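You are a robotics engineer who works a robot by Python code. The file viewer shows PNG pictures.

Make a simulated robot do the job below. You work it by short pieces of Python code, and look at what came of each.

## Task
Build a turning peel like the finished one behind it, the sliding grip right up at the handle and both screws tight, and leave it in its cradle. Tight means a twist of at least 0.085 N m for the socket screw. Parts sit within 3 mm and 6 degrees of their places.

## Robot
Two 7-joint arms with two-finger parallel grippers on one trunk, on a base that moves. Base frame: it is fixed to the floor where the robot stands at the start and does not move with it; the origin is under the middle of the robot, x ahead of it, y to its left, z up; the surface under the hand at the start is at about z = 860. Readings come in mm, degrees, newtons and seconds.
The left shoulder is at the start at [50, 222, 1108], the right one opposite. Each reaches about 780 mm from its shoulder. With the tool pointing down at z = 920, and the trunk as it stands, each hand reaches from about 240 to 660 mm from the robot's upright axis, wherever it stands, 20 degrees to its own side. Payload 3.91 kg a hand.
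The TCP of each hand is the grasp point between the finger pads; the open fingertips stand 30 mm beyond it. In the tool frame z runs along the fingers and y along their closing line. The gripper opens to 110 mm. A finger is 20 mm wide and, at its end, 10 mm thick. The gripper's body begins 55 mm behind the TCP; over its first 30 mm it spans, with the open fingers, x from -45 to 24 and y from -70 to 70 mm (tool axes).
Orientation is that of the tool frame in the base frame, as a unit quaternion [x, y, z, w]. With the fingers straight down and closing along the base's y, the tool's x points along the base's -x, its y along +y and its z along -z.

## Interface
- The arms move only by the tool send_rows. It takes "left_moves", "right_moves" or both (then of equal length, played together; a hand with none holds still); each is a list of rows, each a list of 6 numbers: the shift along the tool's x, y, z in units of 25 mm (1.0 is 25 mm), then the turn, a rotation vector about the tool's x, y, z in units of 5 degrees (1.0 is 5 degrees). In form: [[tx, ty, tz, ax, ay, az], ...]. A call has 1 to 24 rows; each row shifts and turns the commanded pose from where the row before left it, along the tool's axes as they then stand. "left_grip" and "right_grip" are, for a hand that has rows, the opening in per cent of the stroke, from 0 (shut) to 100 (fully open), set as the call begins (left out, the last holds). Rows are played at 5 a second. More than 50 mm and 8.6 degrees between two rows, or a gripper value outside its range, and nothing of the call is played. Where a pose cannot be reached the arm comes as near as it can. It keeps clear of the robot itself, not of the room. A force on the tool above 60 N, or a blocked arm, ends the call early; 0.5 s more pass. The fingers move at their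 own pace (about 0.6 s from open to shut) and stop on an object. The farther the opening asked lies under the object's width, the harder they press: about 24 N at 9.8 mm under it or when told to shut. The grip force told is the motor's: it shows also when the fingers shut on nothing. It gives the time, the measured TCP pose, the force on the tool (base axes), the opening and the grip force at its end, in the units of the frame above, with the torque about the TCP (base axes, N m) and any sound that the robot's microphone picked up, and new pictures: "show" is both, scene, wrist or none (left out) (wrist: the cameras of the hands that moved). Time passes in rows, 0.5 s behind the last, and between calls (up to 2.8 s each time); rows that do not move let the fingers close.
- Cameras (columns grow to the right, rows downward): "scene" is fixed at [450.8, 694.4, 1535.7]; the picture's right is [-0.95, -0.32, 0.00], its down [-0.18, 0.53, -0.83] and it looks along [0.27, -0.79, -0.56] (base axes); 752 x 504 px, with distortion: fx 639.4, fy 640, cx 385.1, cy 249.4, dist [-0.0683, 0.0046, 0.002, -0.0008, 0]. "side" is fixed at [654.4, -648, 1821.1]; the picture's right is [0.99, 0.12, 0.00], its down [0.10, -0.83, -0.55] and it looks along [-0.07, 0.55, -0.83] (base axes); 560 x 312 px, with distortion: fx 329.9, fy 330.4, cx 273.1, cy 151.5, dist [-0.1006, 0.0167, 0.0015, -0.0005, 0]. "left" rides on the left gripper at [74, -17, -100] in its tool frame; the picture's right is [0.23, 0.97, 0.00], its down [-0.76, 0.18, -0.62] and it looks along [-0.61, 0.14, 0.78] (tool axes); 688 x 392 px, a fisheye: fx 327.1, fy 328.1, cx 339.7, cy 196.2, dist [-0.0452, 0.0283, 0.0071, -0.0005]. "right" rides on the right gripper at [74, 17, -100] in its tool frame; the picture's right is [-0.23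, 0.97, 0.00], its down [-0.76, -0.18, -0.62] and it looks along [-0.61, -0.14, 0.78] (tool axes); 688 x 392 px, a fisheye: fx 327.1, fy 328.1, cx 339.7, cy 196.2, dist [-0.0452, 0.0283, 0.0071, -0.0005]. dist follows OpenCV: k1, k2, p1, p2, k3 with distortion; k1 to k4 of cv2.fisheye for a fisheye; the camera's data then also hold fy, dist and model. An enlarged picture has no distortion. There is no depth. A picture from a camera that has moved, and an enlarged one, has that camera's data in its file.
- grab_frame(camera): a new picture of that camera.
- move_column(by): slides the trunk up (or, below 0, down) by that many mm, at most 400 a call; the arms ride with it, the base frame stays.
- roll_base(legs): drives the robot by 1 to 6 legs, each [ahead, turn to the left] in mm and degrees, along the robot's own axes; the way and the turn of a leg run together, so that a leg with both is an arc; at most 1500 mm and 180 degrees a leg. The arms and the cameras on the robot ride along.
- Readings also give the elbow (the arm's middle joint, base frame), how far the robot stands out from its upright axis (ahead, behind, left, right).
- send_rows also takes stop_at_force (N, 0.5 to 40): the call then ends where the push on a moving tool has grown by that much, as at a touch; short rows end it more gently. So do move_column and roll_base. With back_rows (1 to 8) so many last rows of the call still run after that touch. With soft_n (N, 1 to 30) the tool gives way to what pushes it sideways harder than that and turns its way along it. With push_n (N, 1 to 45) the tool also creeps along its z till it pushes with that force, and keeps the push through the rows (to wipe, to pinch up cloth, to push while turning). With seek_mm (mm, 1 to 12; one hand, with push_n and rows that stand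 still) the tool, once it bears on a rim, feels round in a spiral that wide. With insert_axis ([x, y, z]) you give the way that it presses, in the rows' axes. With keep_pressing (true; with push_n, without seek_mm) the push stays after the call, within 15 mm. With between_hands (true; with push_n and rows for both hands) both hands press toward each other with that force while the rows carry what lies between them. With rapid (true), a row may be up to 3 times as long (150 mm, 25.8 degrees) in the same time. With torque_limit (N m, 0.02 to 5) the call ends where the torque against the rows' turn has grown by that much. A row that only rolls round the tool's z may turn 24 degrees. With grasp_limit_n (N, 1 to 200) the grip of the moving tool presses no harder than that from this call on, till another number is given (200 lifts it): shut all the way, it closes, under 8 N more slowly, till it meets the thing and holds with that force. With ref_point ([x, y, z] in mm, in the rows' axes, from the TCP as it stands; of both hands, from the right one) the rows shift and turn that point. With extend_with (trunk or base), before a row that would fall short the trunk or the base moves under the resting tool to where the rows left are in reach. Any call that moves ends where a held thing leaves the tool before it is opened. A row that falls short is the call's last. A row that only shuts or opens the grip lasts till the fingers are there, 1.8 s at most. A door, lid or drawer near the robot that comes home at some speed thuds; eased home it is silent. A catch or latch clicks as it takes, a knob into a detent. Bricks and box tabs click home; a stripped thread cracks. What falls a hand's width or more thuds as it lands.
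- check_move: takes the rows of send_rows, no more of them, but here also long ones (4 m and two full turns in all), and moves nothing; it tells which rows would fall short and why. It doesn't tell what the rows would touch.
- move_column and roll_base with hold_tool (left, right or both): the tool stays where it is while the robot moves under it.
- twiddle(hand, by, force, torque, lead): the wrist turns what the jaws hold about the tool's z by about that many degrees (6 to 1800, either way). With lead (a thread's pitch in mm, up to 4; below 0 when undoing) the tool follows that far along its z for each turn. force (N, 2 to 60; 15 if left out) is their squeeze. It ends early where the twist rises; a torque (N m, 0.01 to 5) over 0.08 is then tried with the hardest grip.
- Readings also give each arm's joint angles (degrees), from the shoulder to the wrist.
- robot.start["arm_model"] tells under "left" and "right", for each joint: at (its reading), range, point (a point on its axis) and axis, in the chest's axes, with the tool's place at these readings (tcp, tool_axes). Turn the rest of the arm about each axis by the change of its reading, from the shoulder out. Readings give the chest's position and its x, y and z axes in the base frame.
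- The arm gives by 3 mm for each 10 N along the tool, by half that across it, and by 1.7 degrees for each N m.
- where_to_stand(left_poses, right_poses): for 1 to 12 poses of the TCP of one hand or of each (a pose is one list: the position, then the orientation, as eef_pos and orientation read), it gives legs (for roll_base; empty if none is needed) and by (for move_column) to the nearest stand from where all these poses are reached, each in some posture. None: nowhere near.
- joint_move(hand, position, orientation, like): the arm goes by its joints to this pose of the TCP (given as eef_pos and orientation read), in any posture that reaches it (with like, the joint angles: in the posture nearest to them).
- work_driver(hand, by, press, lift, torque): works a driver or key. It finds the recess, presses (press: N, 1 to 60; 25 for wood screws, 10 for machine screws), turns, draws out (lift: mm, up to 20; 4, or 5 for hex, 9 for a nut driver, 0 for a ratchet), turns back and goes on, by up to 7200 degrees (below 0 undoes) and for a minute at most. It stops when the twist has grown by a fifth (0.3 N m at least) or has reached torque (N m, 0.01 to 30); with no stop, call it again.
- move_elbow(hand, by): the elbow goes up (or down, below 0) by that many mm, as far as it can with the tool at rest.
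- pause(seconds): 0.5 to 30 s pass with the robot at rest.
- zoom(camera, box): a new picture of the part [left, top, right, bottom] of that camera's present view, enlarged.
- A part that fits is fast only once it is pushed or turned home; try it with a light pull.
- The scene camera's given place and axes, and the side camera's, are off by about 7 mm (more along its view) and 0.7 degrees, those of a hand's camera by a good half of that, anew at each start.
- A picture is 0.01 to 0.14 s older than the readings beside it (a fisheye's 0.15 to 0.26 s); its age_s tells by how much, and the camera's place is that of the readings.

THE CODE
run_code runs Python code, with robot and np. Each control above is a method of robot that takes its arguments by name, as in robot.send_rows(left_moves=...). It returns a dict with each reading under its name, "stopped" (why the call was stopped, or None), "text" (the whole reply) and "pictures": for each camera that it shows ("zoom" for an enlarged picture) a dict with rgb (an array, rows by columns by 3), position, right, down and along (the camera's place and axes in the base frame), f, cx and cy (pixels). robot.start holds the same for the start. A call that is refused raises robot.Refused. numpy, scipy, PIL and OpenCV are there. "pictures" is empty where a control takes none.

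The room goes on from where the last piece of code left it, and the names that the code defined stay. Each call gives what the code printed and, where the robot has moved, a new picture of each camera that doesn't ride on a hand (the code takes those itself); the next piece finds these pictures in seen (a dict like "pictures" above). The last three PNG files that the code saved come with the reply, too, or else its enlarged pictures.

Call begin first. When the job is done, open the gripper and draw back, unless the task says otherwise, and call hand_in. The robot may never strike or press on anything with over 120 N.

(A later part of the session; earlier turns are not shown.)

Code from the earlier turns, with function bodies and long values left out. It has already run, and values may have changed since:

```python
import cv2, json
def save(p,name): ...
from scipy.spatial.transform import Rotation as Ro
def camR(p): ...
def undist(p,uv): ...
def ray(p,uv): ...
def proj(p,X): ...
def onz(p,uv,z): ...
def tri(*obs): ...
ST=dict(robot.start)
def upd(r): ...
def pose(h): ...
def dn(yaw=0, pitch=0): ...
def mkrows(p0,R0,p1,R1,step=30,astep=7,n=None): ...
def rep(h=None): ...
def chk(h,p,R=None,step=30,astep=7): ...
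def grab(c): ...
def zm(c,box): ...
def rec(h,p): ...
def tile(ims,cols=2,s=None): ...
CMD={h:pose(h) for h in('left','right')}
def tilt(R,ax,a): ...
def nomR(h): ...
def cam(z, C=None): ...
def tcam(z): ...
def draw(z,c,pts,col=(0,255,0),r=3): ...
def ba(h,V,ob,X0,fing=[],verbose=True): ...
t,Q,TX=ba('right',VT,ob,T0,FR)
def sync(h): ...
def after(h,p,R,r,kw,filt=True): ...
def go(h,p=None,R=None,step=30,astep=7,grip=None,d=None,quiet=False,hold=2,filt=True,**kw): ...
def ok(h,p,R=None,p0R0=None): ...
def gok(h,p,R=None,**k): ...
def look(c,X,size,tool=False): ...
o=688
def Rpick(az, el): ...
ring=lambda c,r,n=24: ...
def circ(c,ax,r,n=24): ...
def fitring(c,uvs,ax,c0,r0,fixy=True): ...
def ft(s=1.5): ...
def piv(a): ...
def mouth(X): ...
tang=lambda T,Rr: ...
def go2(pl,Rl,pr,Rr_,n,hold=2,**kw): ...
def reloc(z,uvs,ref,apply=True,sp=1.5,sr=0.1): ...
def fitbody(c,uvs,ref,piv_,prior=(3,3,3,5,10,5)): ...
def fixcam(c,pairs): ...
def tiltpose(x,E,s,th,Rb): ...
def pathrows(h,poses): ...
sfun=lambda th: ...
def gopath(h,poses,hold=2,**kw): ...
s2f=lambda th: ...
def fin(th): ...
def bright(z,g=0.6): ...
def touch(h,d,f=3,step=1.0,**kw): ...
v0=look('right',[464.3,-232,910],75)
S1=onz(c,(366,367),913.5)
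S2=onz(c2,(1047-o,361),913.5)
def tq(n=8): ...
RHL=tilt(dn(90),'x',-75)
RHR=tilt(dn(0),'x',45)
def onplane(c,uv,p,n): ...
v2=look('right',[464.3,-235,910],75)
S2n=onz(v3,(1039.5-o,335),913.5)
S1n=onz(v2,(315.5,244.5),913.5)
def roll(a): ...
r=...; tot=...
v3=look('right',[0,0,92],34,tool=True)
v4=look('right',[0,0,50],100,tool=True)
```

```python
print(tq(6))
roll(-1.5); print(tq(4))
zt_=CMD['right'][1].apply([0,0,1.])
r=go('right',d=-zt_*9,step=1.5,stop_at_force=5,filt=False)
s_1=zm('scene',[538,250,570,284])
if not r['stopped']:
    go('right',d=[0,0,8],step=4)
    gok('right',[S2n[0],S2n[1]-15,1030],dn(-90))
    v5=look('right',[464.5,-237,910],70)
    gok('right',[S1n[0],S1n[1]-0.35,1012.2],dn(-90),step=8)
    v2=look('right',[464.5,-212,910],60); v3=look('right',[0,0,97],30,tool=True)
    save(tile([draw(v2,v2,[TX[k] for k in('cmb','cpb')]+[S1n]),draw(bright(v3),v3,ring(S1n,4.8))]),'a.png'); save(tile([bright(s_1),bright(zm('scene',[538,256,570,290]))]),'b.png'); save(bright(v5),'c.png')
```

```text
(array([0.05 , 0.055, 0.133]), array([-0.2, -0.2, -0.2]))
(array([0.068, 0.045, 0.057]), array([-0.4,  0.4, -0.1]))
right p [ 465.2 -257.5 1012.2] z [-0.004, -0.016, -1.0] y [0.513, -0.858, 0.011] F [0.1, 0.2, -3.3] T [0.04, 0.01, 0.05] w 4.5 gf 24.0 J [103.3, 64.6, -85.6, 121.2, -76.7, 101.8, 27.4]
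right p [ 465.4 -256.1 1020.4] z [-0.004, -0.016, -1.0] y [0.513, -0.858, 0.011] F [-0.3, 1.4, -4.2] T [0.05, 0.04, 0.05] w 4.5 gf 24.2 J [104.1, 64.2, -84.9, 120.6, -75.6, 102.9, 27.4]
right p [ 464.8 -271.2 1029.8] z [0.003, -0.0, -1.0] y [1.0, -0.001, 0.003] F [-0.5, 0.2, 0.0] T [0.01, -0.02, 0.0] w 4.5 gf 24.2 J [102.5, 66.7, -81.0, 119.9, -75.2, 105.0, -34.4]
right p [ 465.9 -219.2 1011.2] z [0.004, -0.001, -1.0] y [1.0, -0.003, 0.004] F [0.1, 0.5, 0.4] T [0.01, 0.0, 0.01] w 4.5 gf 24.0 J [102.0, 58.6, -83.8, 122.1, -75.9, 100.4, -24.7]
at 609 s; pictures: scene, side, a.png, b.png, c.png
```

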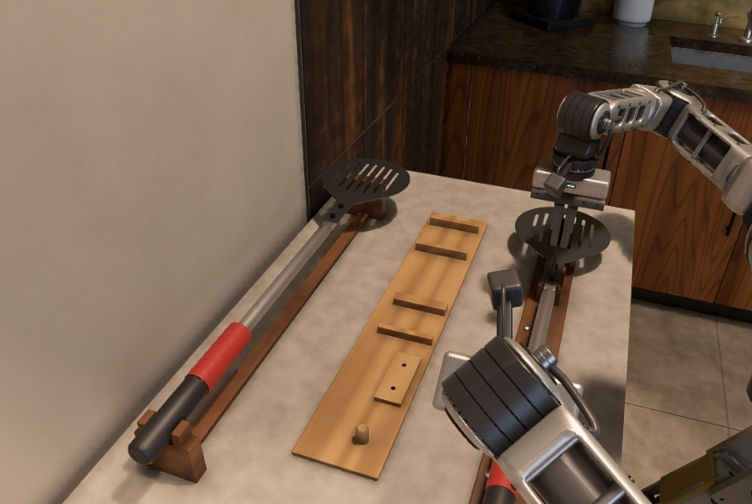

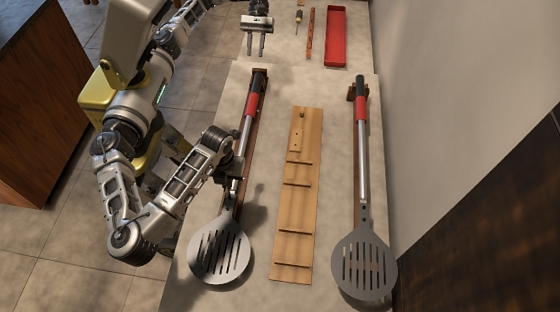

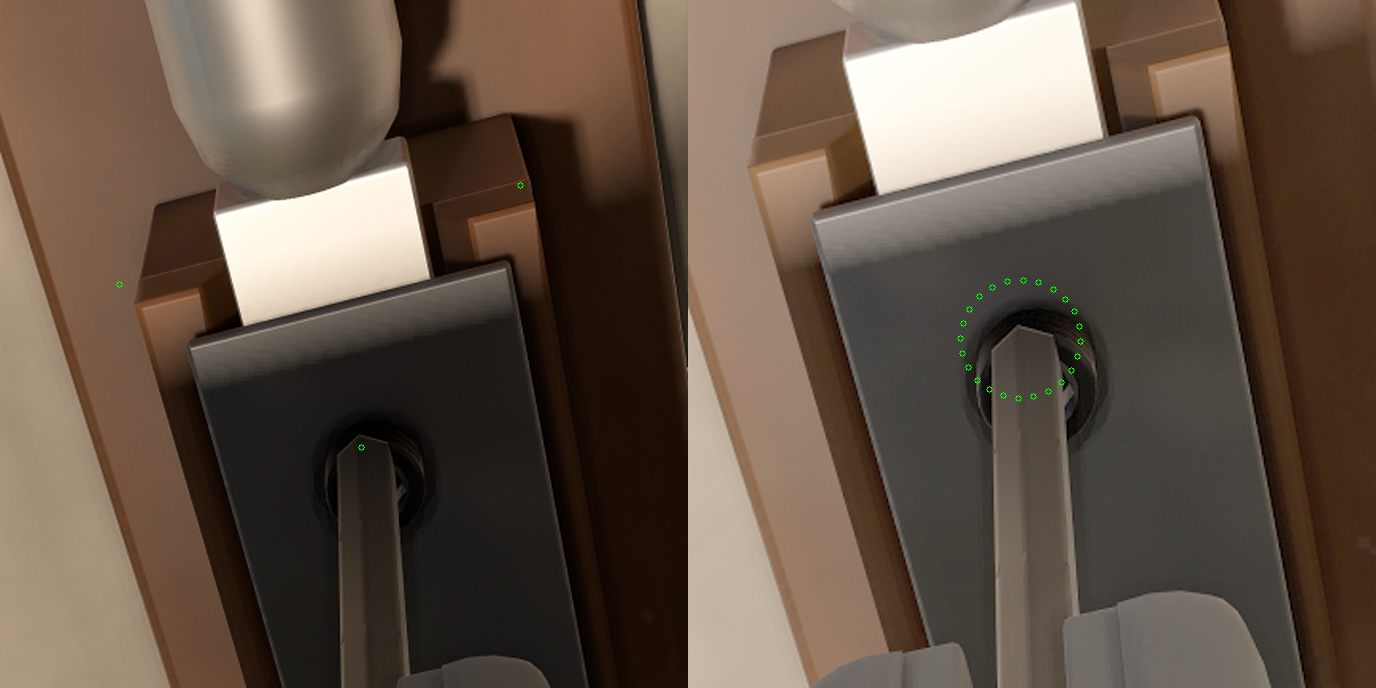

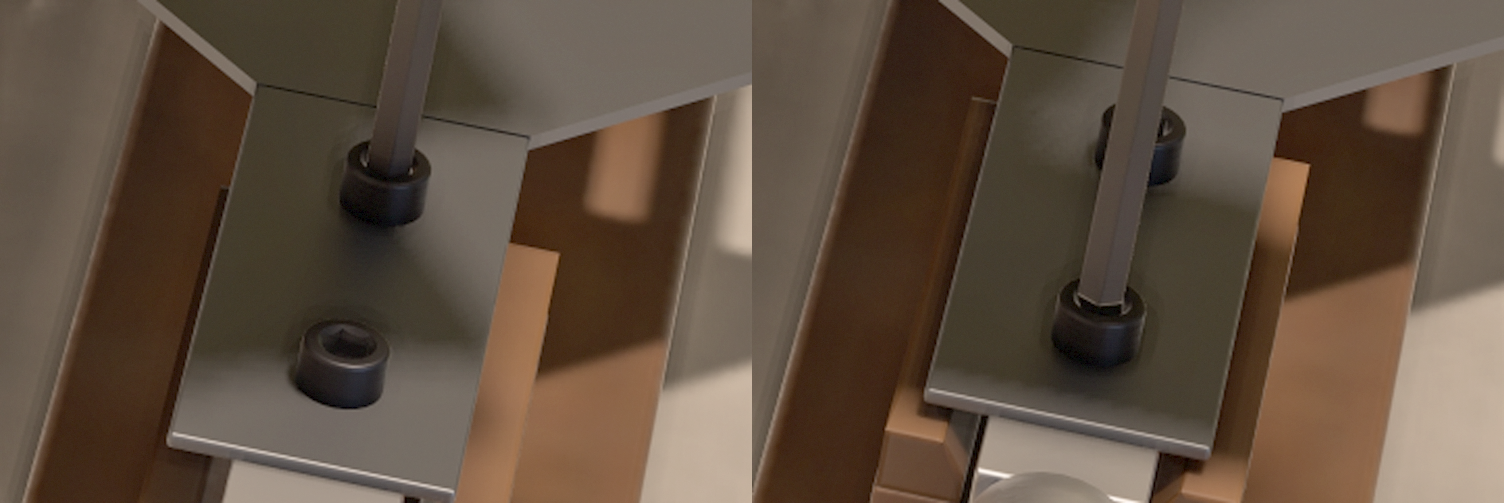

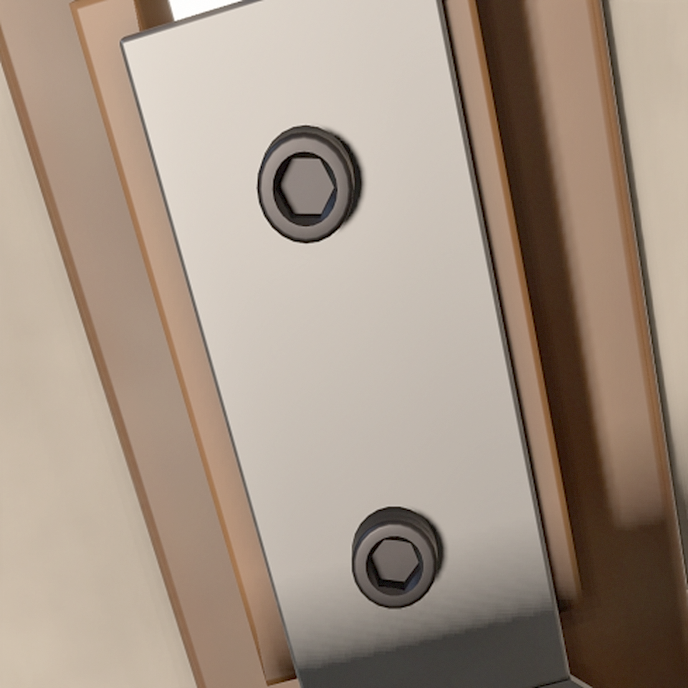

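```python
def rect(c,X,half=6,n=480):
    g=np.linspace(-half,half,n); xx,yy=np.meshgrid(g,-g)
    uv=proj(c,np.c_[X[0]+xx.ravel(),X[1]+yy.ravel(),np.full(n*n,X[2])]).reshape(n,n,2).astype(np.float32)
    im=cv2.remap(c['rgb'],uv[...,0],uv[...,1],cv2.INTER_CUBIC).astype(float)
    im=np.clip(im/np.percentile(im[n//4:3*n//4,n//4:3*n//4],97),0,1)**0.7*255
    return im.astype(np.uint8)
A1=onz(v5,(305.5,189),913.5); A2=onz(v5,(394,564.5),913.5); print(A1,A2)
B1=onz(v0,(322,286),913.5); B2=onz(v0,(394,574),913.5)
save(tile([rect(v0,B1),rect(v0,B2),rect(v5,A1),rect(v5,A2)]),'a.png')
save(zm('side',[240,62,275,122]),'b.png')
```

```text
[ 463.855 -222.371  913.5  ] [ 464.103 -260.123  913.5  ]
at 609 s; pictures: a.png, b.png
```

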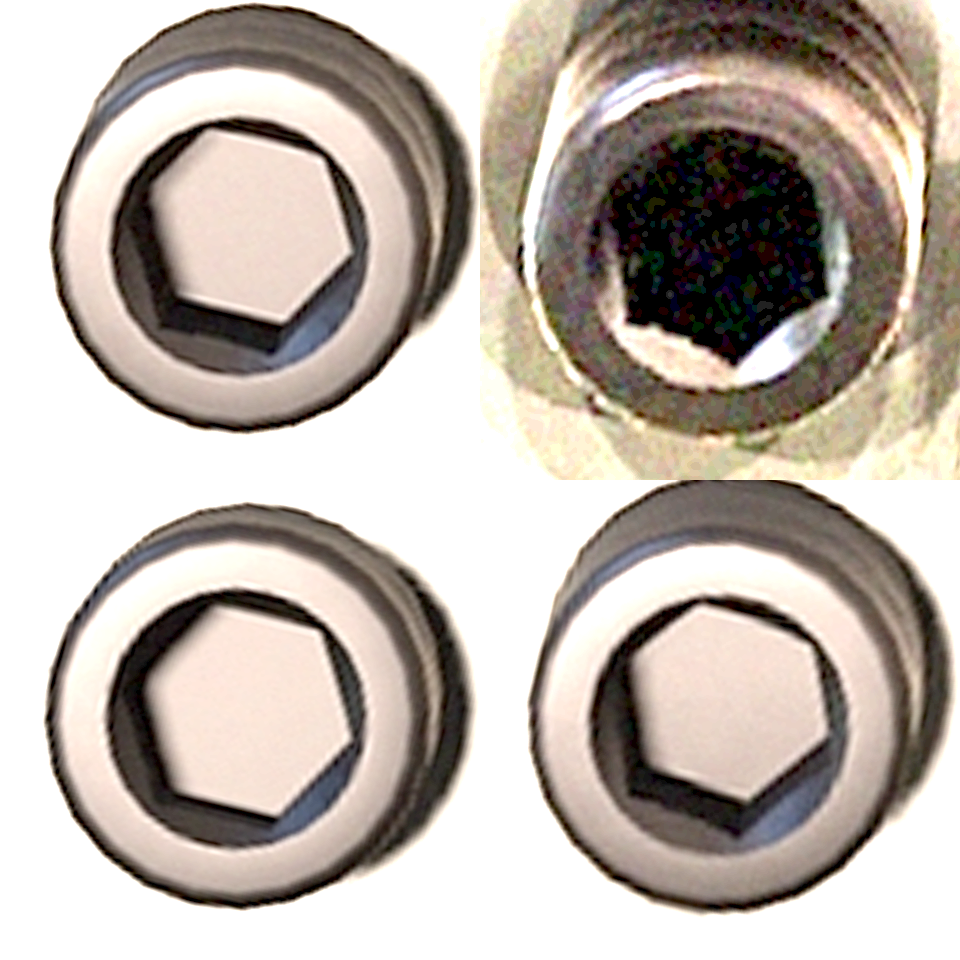

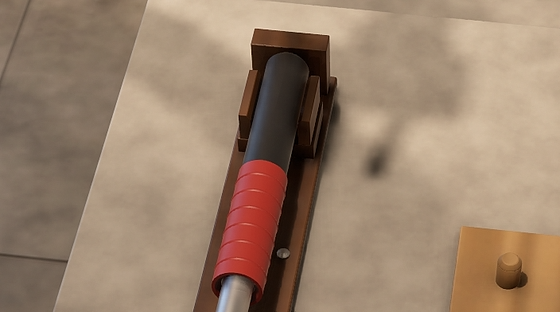

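```python
np.set_printoptions(precision=2)
RK=dn(-90+16.5)
go('right',d=[0,0,4],step=4,filt=False,quiet=True)
gok('right',[A1[0],A1[1]-7,1013],RK,step=6,filt=False)
v6=look('right',[A1[0],A1[1],913.5],30)
save(tile([draw(bright(v6),v6,ring(A1,4.8)),cv2.resize(rect(v6,A1),(688,688))]),'a.png')
```

```text
right p [ 463.  -228.6 1011.8] z [0.006, 0.001, -1.0] y [0.959, 0.283, 0.006] F [0.2, 0.0, -0.8] T [0.02, 0.02, 0.0] w 4.5 gf 24.0 J [100.7, 60.6, -82.0, 122.2, -76.2, 101.5, -42.9]
at 611 s; pictures: scene, side, a.png
```

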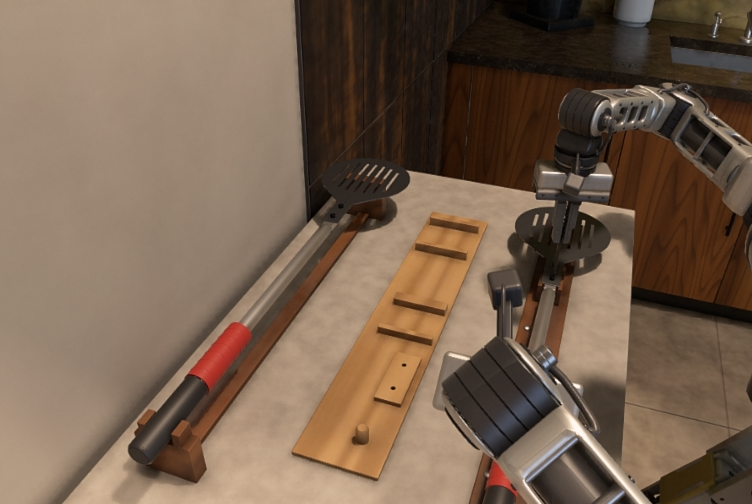

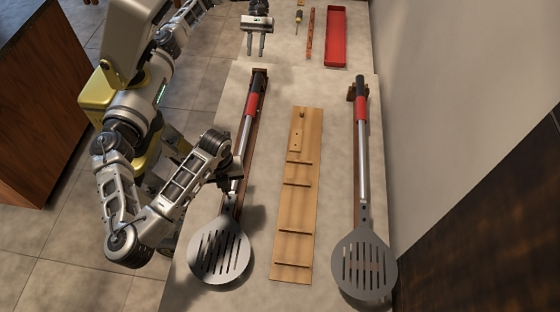

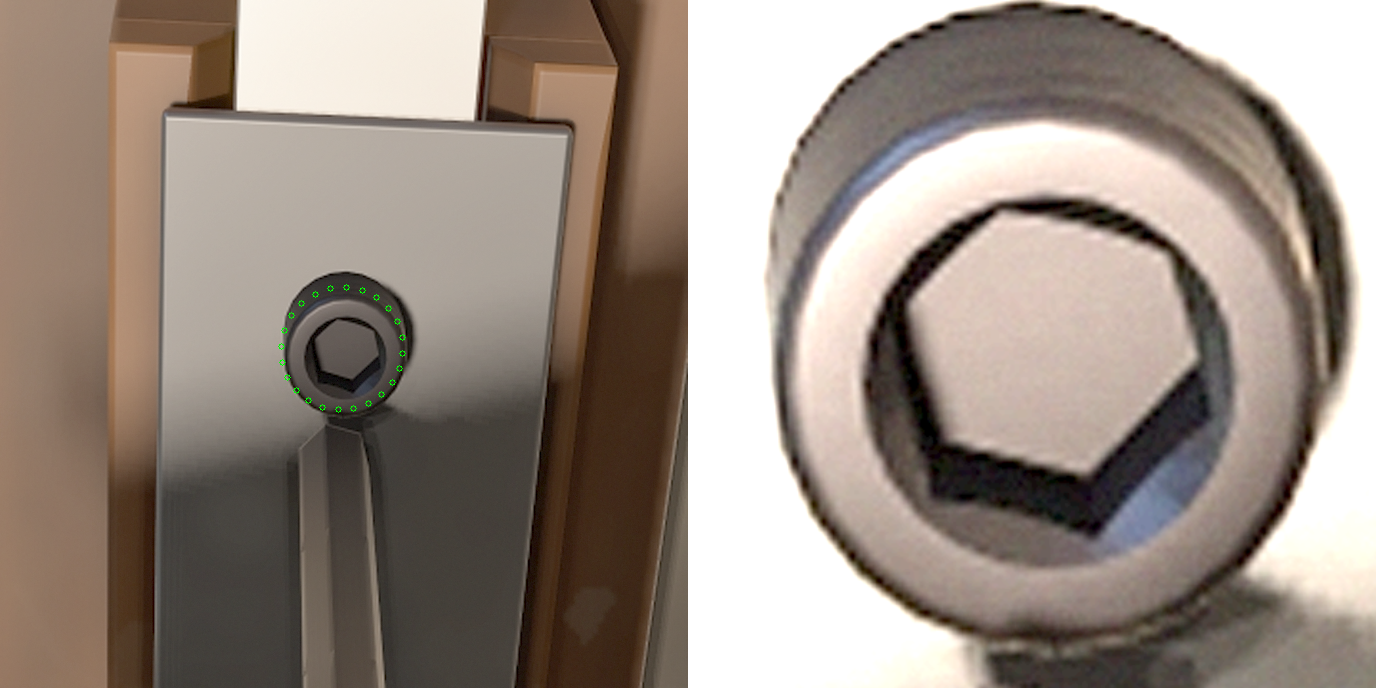

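```python
c=tcam(v6)
print('key corner',[onz(c,(327,426),z) for z in(91,92,93)])
print('head',[onz(c,(345.5,358),z) for z in(97,98,99,100)], 'dia',[np.linalg.norm(onz(c,(284.5,355),z)-onz(c,(406,355),z)) for z in (97,100)])
cc=reloc(v6,dict(cmb=(109,45),cpb=(617,65)),TX,sp=1.2)
A1=onz(cc,(345.5,358),913.5); print(A1,CMD['right'][0])
KT=onz(c,(327,426),92.2)-[2.87,0,0]; print(KT)
go('right',A1+[0,0,2.0]-RK.apply(KT),RK,step=2,filt=False)
v7=look('right',[0,0,93],30,tool=True)
save(draw(bright(v7),v7,ring(A1,4.8)),'a.png'); save(bright(zm('scene',[540,264,564,288])),'b.png')
```

```text
key corner [array([ 4.1 ,  0.09, 91.  ]), array([ 3.73,  0.02, 92.  ]), array([ 3.37, -0.05, 93.  ])]
head [array([ 6.82,  2.27, 97.  ]), array([ 6.48,  2.21, 98.  ]), array([ 6.14,  2.16, 99.  ]), array([  5.8,   2.1, 100. ])] dia [np.float64(9.48000992532892), np.float64(9.621457846941139)]
reloc [-0.27  1.52 -0.68  0.02 -0.04 -0.19] res [ 0.45 -4.61 -0.48  4.44]
[ 463.99 -221.26  913.5 ] [ 463.58 -227.85 1012.32]
[ 0.79  0.   92.2 ]
right p [ 463.7 -221.5 1008. ] z [0.003, 0.0, -1.0] y [0.957, 0.29, 0.003] F [0.8, 0.3, -0.5] T [0.01, 0.0, 0.0] w 4.5 gf 23.6 J [100.1, 59.5, -82.2, 122.4, -76.7, 100.9, -42.2]
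at 612 s; pictures: scene, side, a.png, b.png
```

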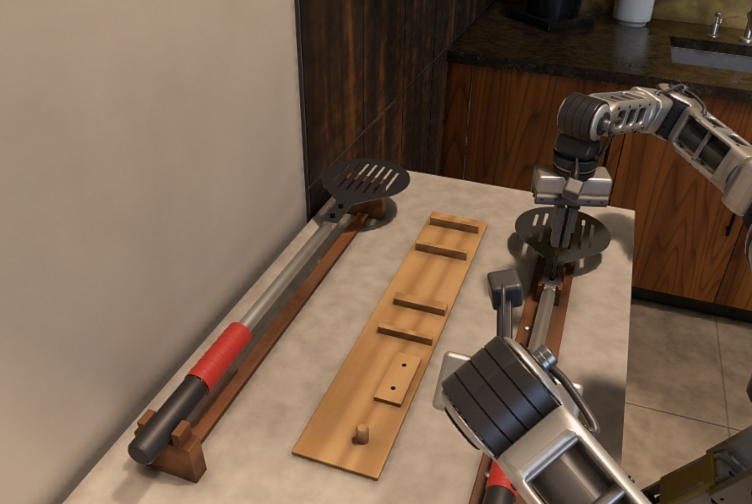

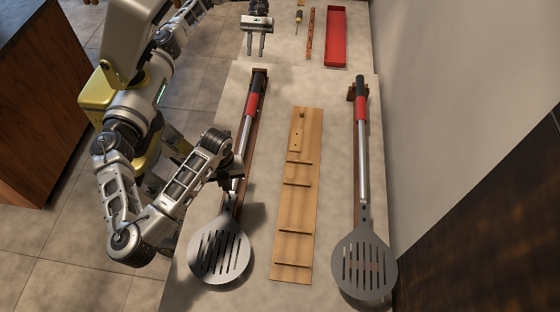

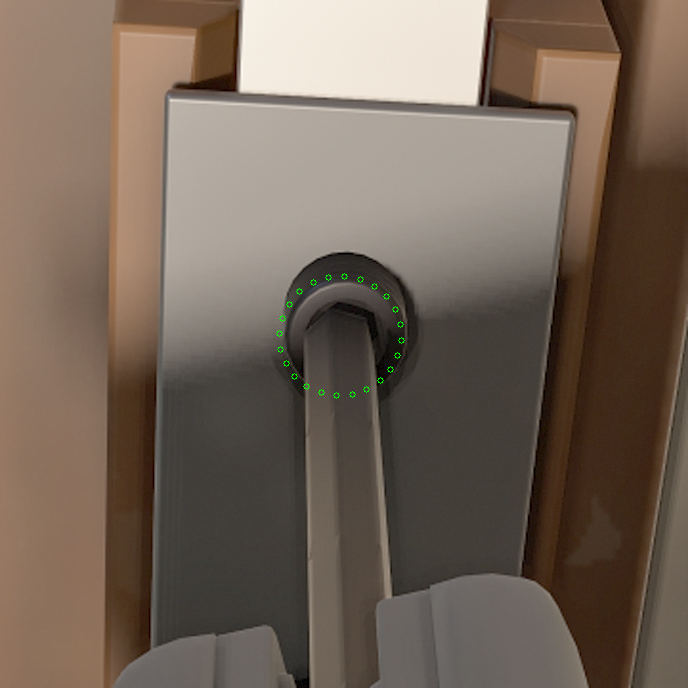

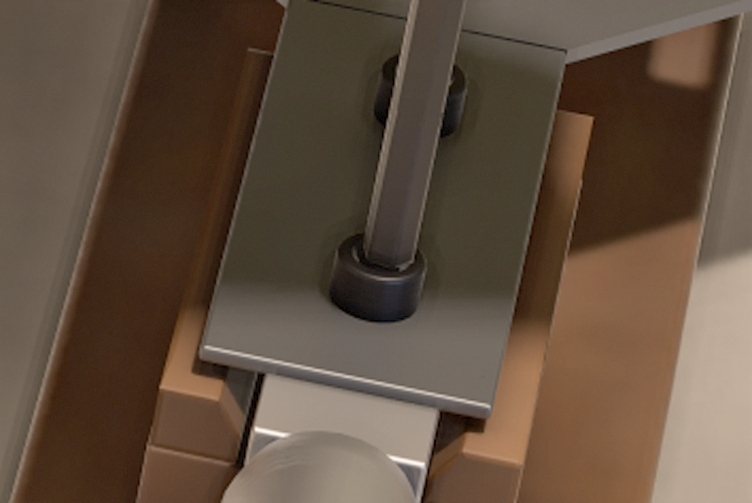

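```python
go('right',d=RK.apply([-0.2,0.5,0]),filt=False,quiet=True)
touch('right',[0,0,-8],f=4,step=0.6); print(CMD['right'][0])
v7=look('right',[0,0,92],30,tool=True)
save(bright(v7),'a.png'); save(bright(zm('scene',[540,264,564,288])),'b.png')
```

```text
touch went 3.7 of 8.0 stopped 
right p [ 465.  -221.5 1004. ] z [0.001, 0.002, -1.0] y [0.957, 0.29, 0.002] F [0.3, 1.3, 0.5] T [0.06, 0.01, -0.02] w 4.5 gf 24.2 J [99.5, 59.5, -82.3, 122.5, -77.3, 100.5, -42.3]
STOPPED stopped in row 10 (right hand): the force on the tool changed by as much as was asked; the commanded pose now lies on the row's line, as far along as the tool got
[ 464.75 -222.06 1004.  ]
at 616 s; pictures: scene, side, a.png, b.png
```

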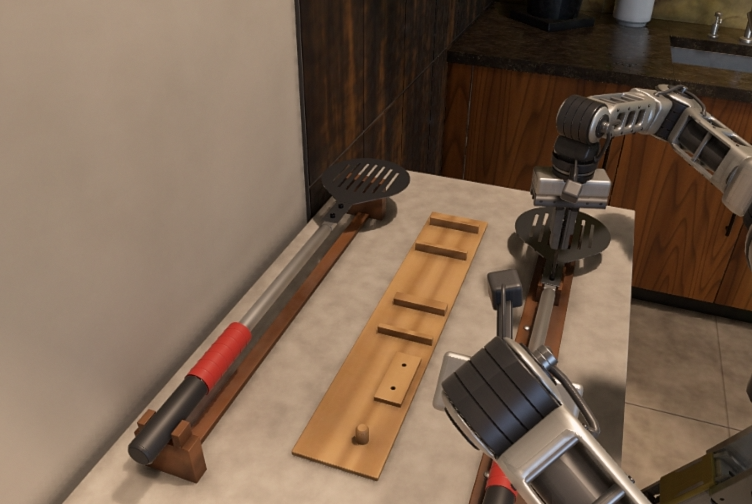

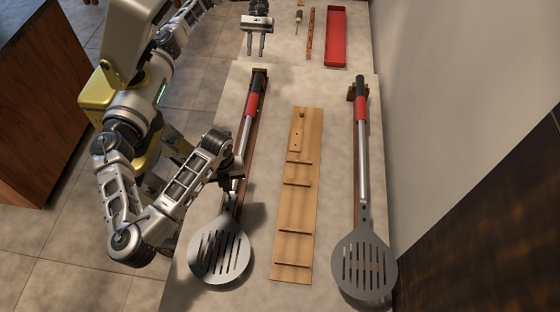

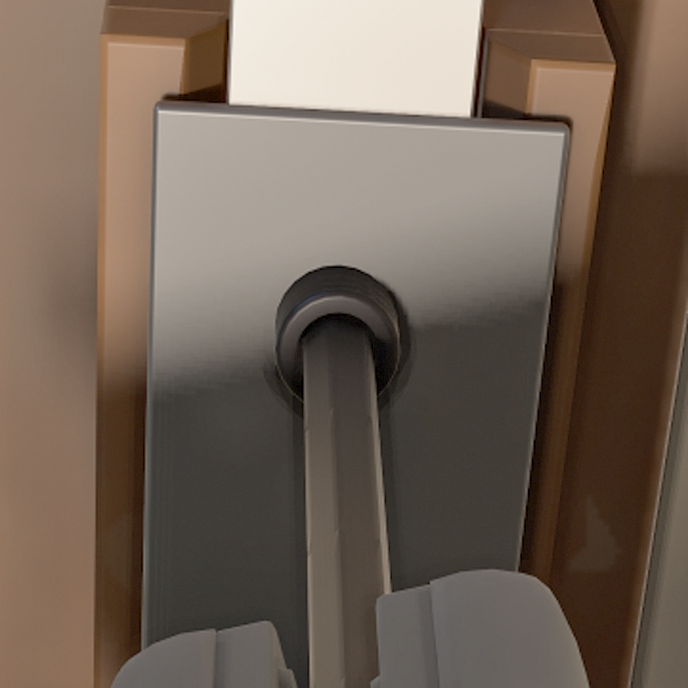

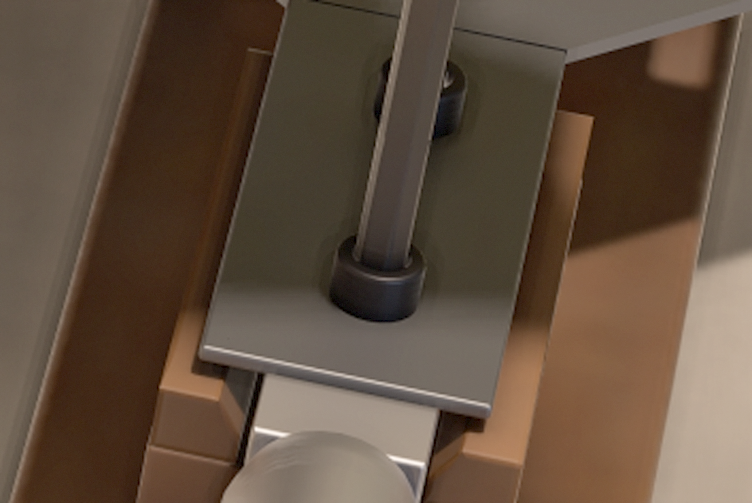

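```python
np.set_printoptions(precision=3)
go('right',d=[0,0,-1.2],filt=False,quiet=True)
def roll(a,dz=0):
    r=upd(robot.send_rows(right_moves=[[0,0,dz/25,0,0,a/5]],ref_point=[float(KT[0]),0,92.0]))
    P,R=CMD['right']; R2=R*Ro.from_euler('z',a,degrees=True)
    CMD['right']=(P+R.apply([KT[0],0,92.0+dz])-R2.apply([KT[0],0,92.0]),R2); return r
print(0,tq(5))
tot=0
for k in range(16):
    r=roll(3); tot+=3; t0=r['right_ft_torque'][2]; t=tq(4); print(tot,t0,t,ST['right_grip_width'],[l for l in r['text'].split('\n') if 'sound' in l])
    if (t[0][2]>0.15 and t0>0.17) or ST['right_grip_width']>6 or t0>0.26: break
v8=look('right',[0,0,92],30,tool=True)
save(tile([bright(v7),bright(v8)]),'a.png'); save(bright(zm('scene',[540,264,564,288])),'b.png')
```

```text
0 (array([ 0.104,  0.034, -0.016]), array([-0.4,  0.9,  3. ]))
3 0.0 (array([0.03 , 0.022, 0.005]), array([-0.2,  0.6,  2.6])) 4.5 []
6 0.01 (array([ 0.115,  0.038, -0.005]), array([0.1, 1.5, 2.9])) 4.5 []
9 0.06 (array([0.02 , 0.002, 0.03 ]), array([0.4, 0.4, 2.8])) 4.5 []
12 0.05 (array([0.   , 0.022, 0.   ]), array([-0.4,  0.4,  3.1])) 4.5 []
15 0.08 (array([0.008, 0.012, 0.042]), array([-0.4,  0.1,  2.8])) 4.5 []
18 0.07 (array([-0.005,  0.022,  0.022]), array([0.2, 0.6, 2.9])) 4.5 []
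21 0.07 (array([0.005, 0.01 , 0.022]), array([-0.3,  0.2,  3.1])) 4.5 []
24 0.04 (array([0.   , 0.008, 0.03 ]), array([-0.6,  0. ,  3. ])) 4.5 []
27 0.07 (array([-0.008,  0.005,  0.068]), array([-0.2,  0.3,  3. ])) 4.5 []
30 0.11 (array([ 0.003, -0.008,  0.045]), array([-0.3,  0.4,  2.8])) 4.5 []
33 0.09 (array([-0.008,  0.035,  0.068]), array([0. , 0.4, 3.2])) 4.5 []
36 0.12 (array([-0.008,  0.02 ,  0.052]), array([0. , 0.3, 2.7])) 4.5 []
39 0.11 (array([-0.008,  0.012,  0.068]), array([-0.4,  0.8,  3. ])) 4.5 []
42 0.11 (array([-0.02 ,  0.023,  0.09 ]), array([0.2, 0.7, 3.2])) 4.5 []
45 0.12 (array([-0.01 ,  0.028,  0.105]), array([0.1, 0.3, 2.9])) 4.5 []
48 0.11 (array([-0.005,  0.032,  0.085]), array([0.1, 1. , 2.7])) 4.5 []
at 645 s; pictures: scene, side, a.png, b.png
```

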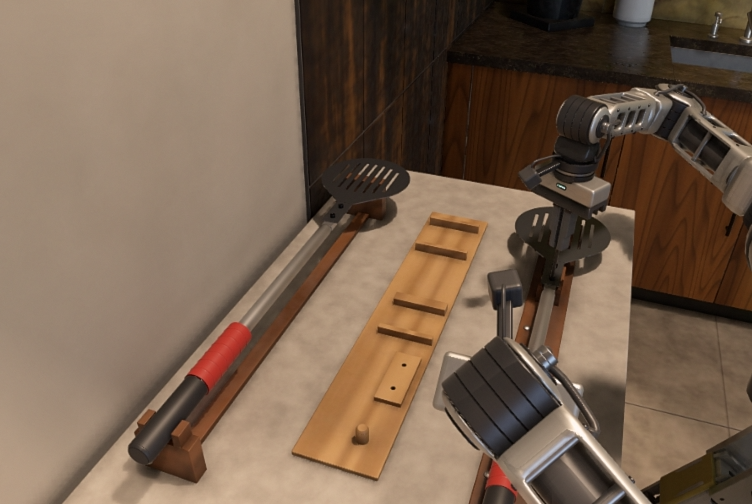

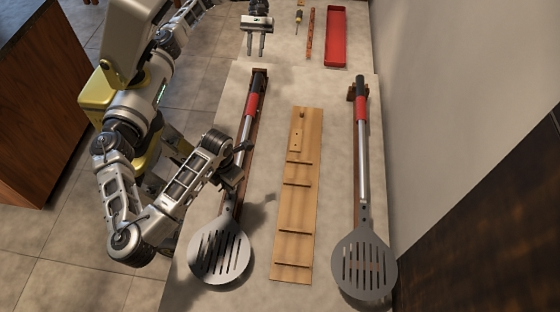

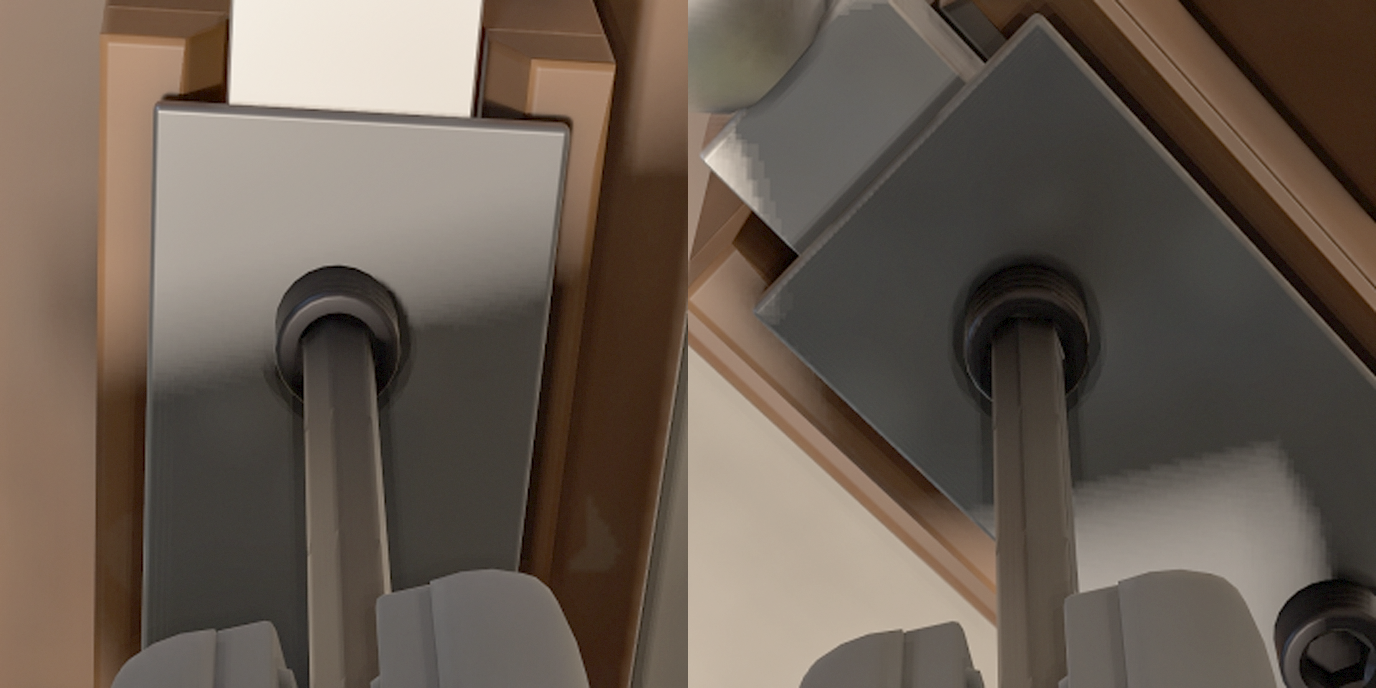

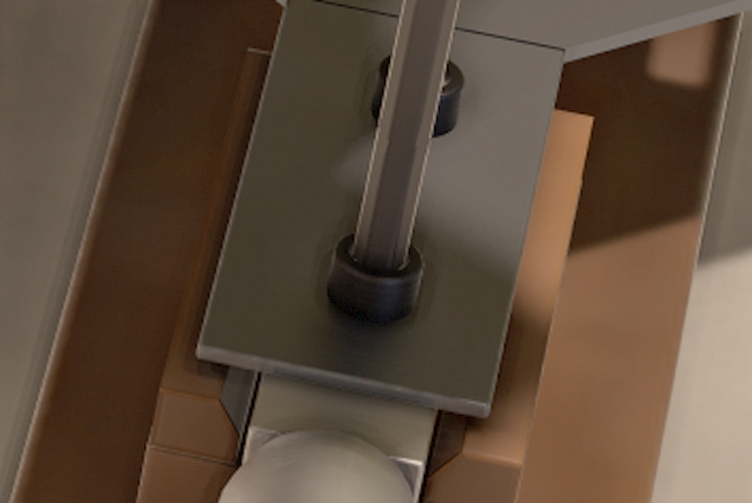

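```python
hist=[]
for k in range(18):
    r=roll(3); tot+=3; t0=r['right_ft_torque'][2]; hist.append(t0); t=tq(4); print(tot,t0,t,ST['right_grip_width'],[l for l in r['text'].split('\n') if 'sound' in l])
    if (len(hist)>=3 and np.mean(hist[-3:])>0.185) or ST['right_grip_width']>6 or t0>0.26: break
v8=look('right',[0,0,92],30,tool=True)
save(tile([bright(v7),bright(v8)]),'a.png'); save(bright(zm('scene',[540,264,564,288])),'b.png')
```

```text
51 0.13 (array([0.003, 0.023, 0.095]), array([0.1, 0.3, 2.6])) 4.5 []
54 0.12 (array([-0.053,  0.085,  0.09 ]), array([-0.6,  0. ,  3.3])) 4.5 []
57 0.14 (array([0.008, 0.01 , 0.118]), array([0.3, 0.2, 2.7])) 4.5 []
60 0.19 (array([0.02 , 0.01 , 0.108]), array([0.3, 0.6, 3.3])) 4.5 []
63 0.13 (array([0.022, 0.032, 0.13 ]), array([0.1, 1. , 2.9])) 4.5 []
66 0.19 (array([0.018, 0.032, 0.122]), array([0.2, 0.4, 3.1])) 4.5 []
69 0.16 (array([0.012, 0.032, 0.14 ]), array([0.5, 0.2, 3.4])) 4.5 []
72 0.22 (array([0.025, 0.018, 0.135]), array([0.7, 0.4, 3.4])) 4.5 []
at 659 s; pictures: scene, side, a.png, b.png
```

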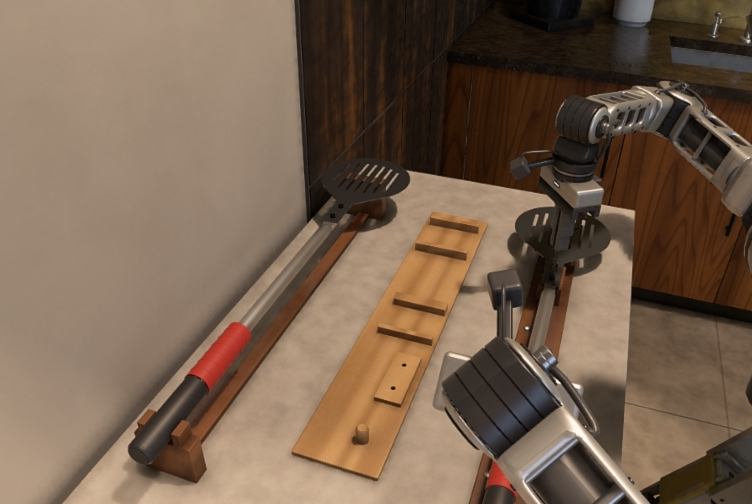

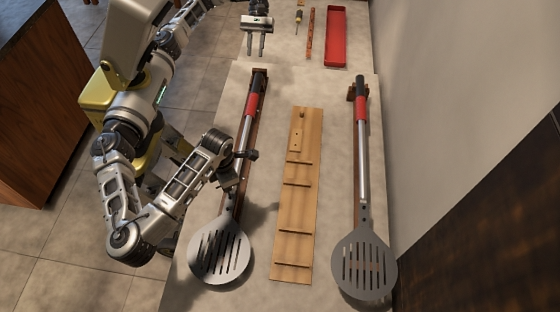

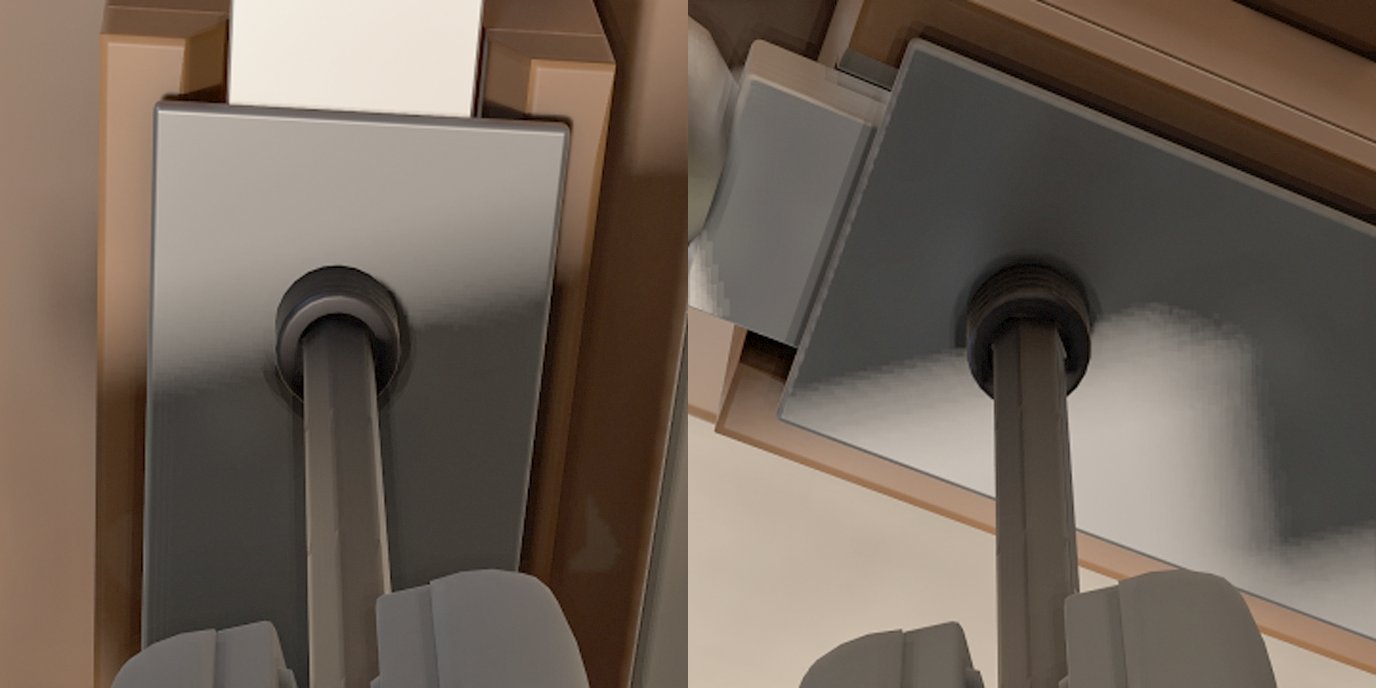

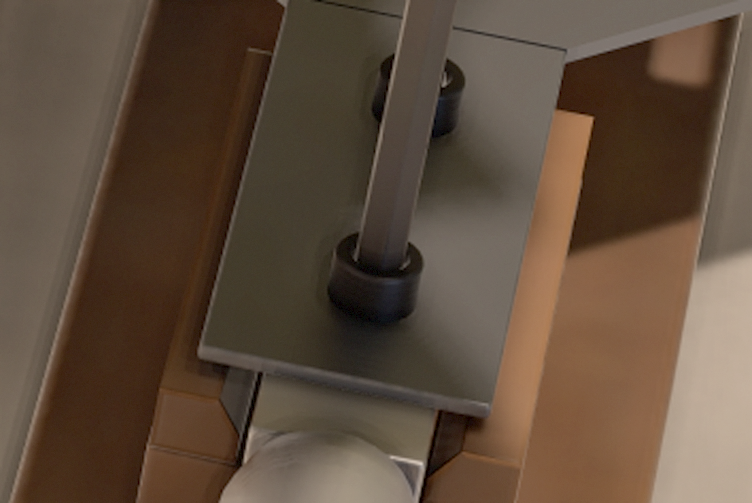

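```python
for k in range(3):
    r=roll(3); tot+=3; print(tot,r['right_ft_torque'][2],tq(5),ST['right_grip_width'],[l for l in r['text'].split('\n') if 'sound' in l])
def ease_out():
    for a in(-3,-2,-2):
        r=roll(a); print(a,r['right_ft_torque'][2],tq(3))
    for k in range(4):
        go('right',d=[0,0,1.5],filt=False,quiet=True,hold=3); fz=ST['right_mean force'][2]; print('up',ST['right_mean force'],ST['right_ft_torque'])
        if fz<-1.3: print('sticks'); return False
    return True
free=ease_out()
if free: go('right',d=[0,0,8],step=3,filt=False,hold=3)
v8=look('right',[0,0,98],34,tool=True)
save(bright(v8),'a.png'); save(bright(zm('scene',[540,258,568,288])),'b.png')
```

```text
75 0.18 (array([-0.032,  0.08 ,  0.14 ]), array([-0. , -0.1,  3.3])) 4.5 []
78 0.19 (array([0.082, 0.066, 0.146]), array([-0.2,  2.1,  2.9])) 4.5 []
81 0.2 (array([0.084, 0.052, 0.126]), array([-0.1,  1.6,  3. ])) 4.5 []
-3 0.02 (array([0.04 , 0.003, 0.027]), array([-0.2, -0.1,  2.8]))
-2 -0.03 (array([0.023, 0.01 , 0.003]), array([-0.2,  0.4,  3. ]))
-2 -0.02 (array([-0.003, -0.01 ,  0.003]), array([0.4, 0.7, 2.6]))
up [0.48, 0.25, 0.36] [-0.01, -0.01, -0.01]
up [-0.03, 0.1, -0.28] [0.02, 0.02, 0.0]
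up [-0.02, 0.14, 0.08] [-0.01, -0.01, -0.03]
up [-0.2, -0.05, 0.14] [-0.03, 0.02, 0.0]
right p [ 463.  -220.7 1017.2] z [-0.001, -0.002, -1.0] y [0.539, -0.842, 0.001] F [-0.7, -0.4, -0.4] T [0.02, -0.01, 0.01] w 4.7 gf 24.0 J [104.0, 59.0, -84.3, 121.5, -74.4, 101.3, 31.8]
at 674 s; pictures: scene, side, a.png, b.png
```

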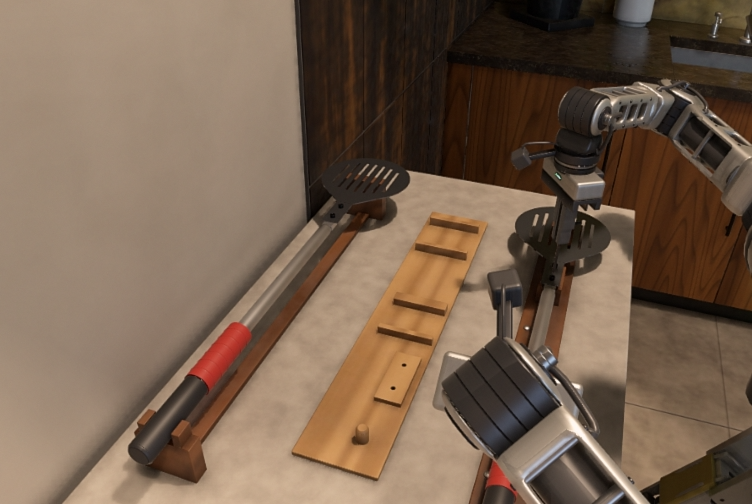

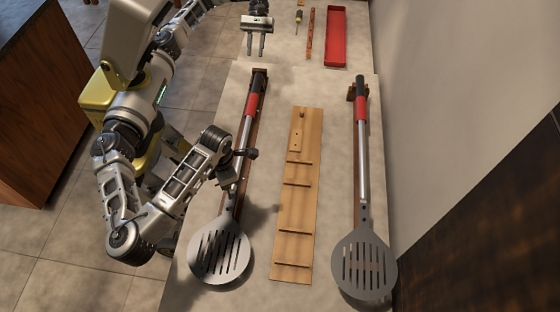

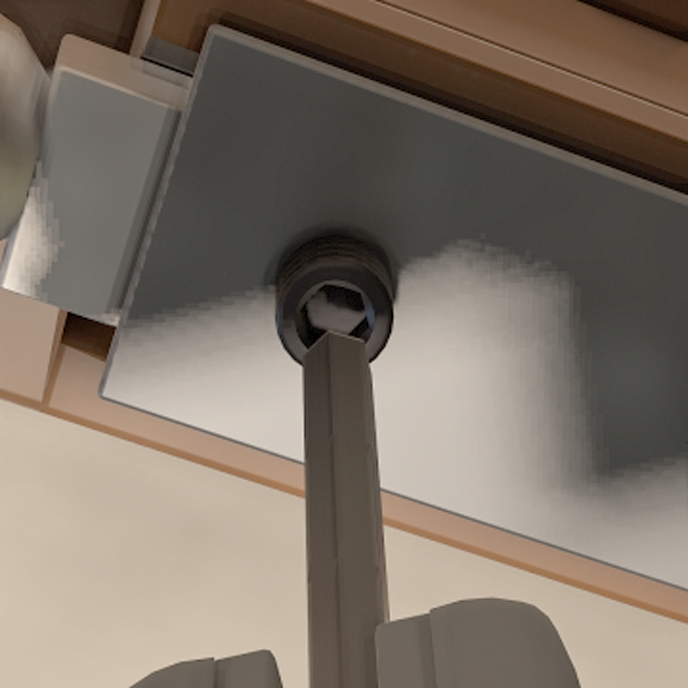

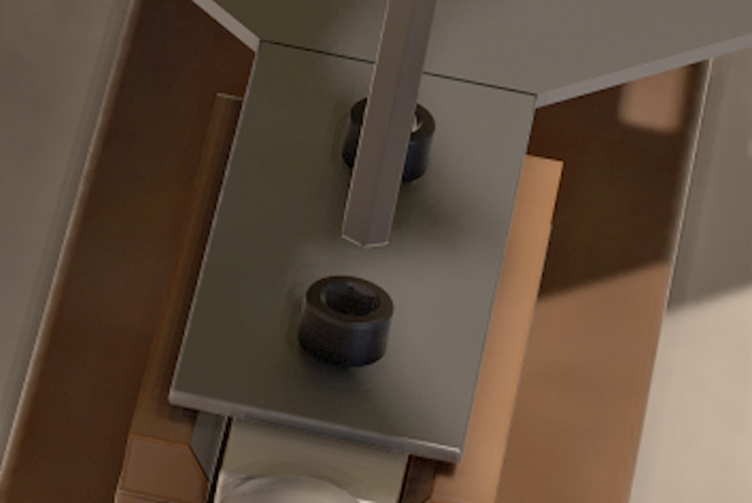

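```python
np.set_printoptions(precision=2)
RK=dn(-90+13); A2=A1+[0.3,-37.75,0]
gok('right',[A1[0],A1[1]-20,1025],RK,step=8,filt=False)
v9=look('right',[464.3,-238,910],70)
gok('right',[A2[0],A2[1]-7,1012],RK,step=6,filt=False)
v6=look('right',A2,30)
save(tile([draw(bright(v6),v6,ring(A2,4.8)),cv2.resize(rect(v6,A2),(688,688))]),'a.png'); save(tile([v9,cv2.resize(rect(v9,A1),(688,688))]),'b.png')
```

```text
right p [ 465.  -240.8 1024.9] z [-0.007, -0.002, -1.0] y [0.973, 0.229, -0.007] F [-0.4, 0.5, -0.4] T [-0.02, -0.03, -0.04] w 4.7 gf 23.5 J [100.2, 61.7, -79.4, 120.5, -75.3, 104.4, -42.1]
right p [ 464.7 -265.8 1012.3] z [-0.006, -0.001, -1.0] y [0.973, 0.229, -0.006] F [-0.4, 0.0, -0.2] T [0.0, -0.01, 0.01] w 4.7 gf 24.4 J [98.3, 66.3, -79.8, 121.0, -77.5, 103.7, -46.6]
at 678 s; pictures: scene, side, a.png, b.png
```

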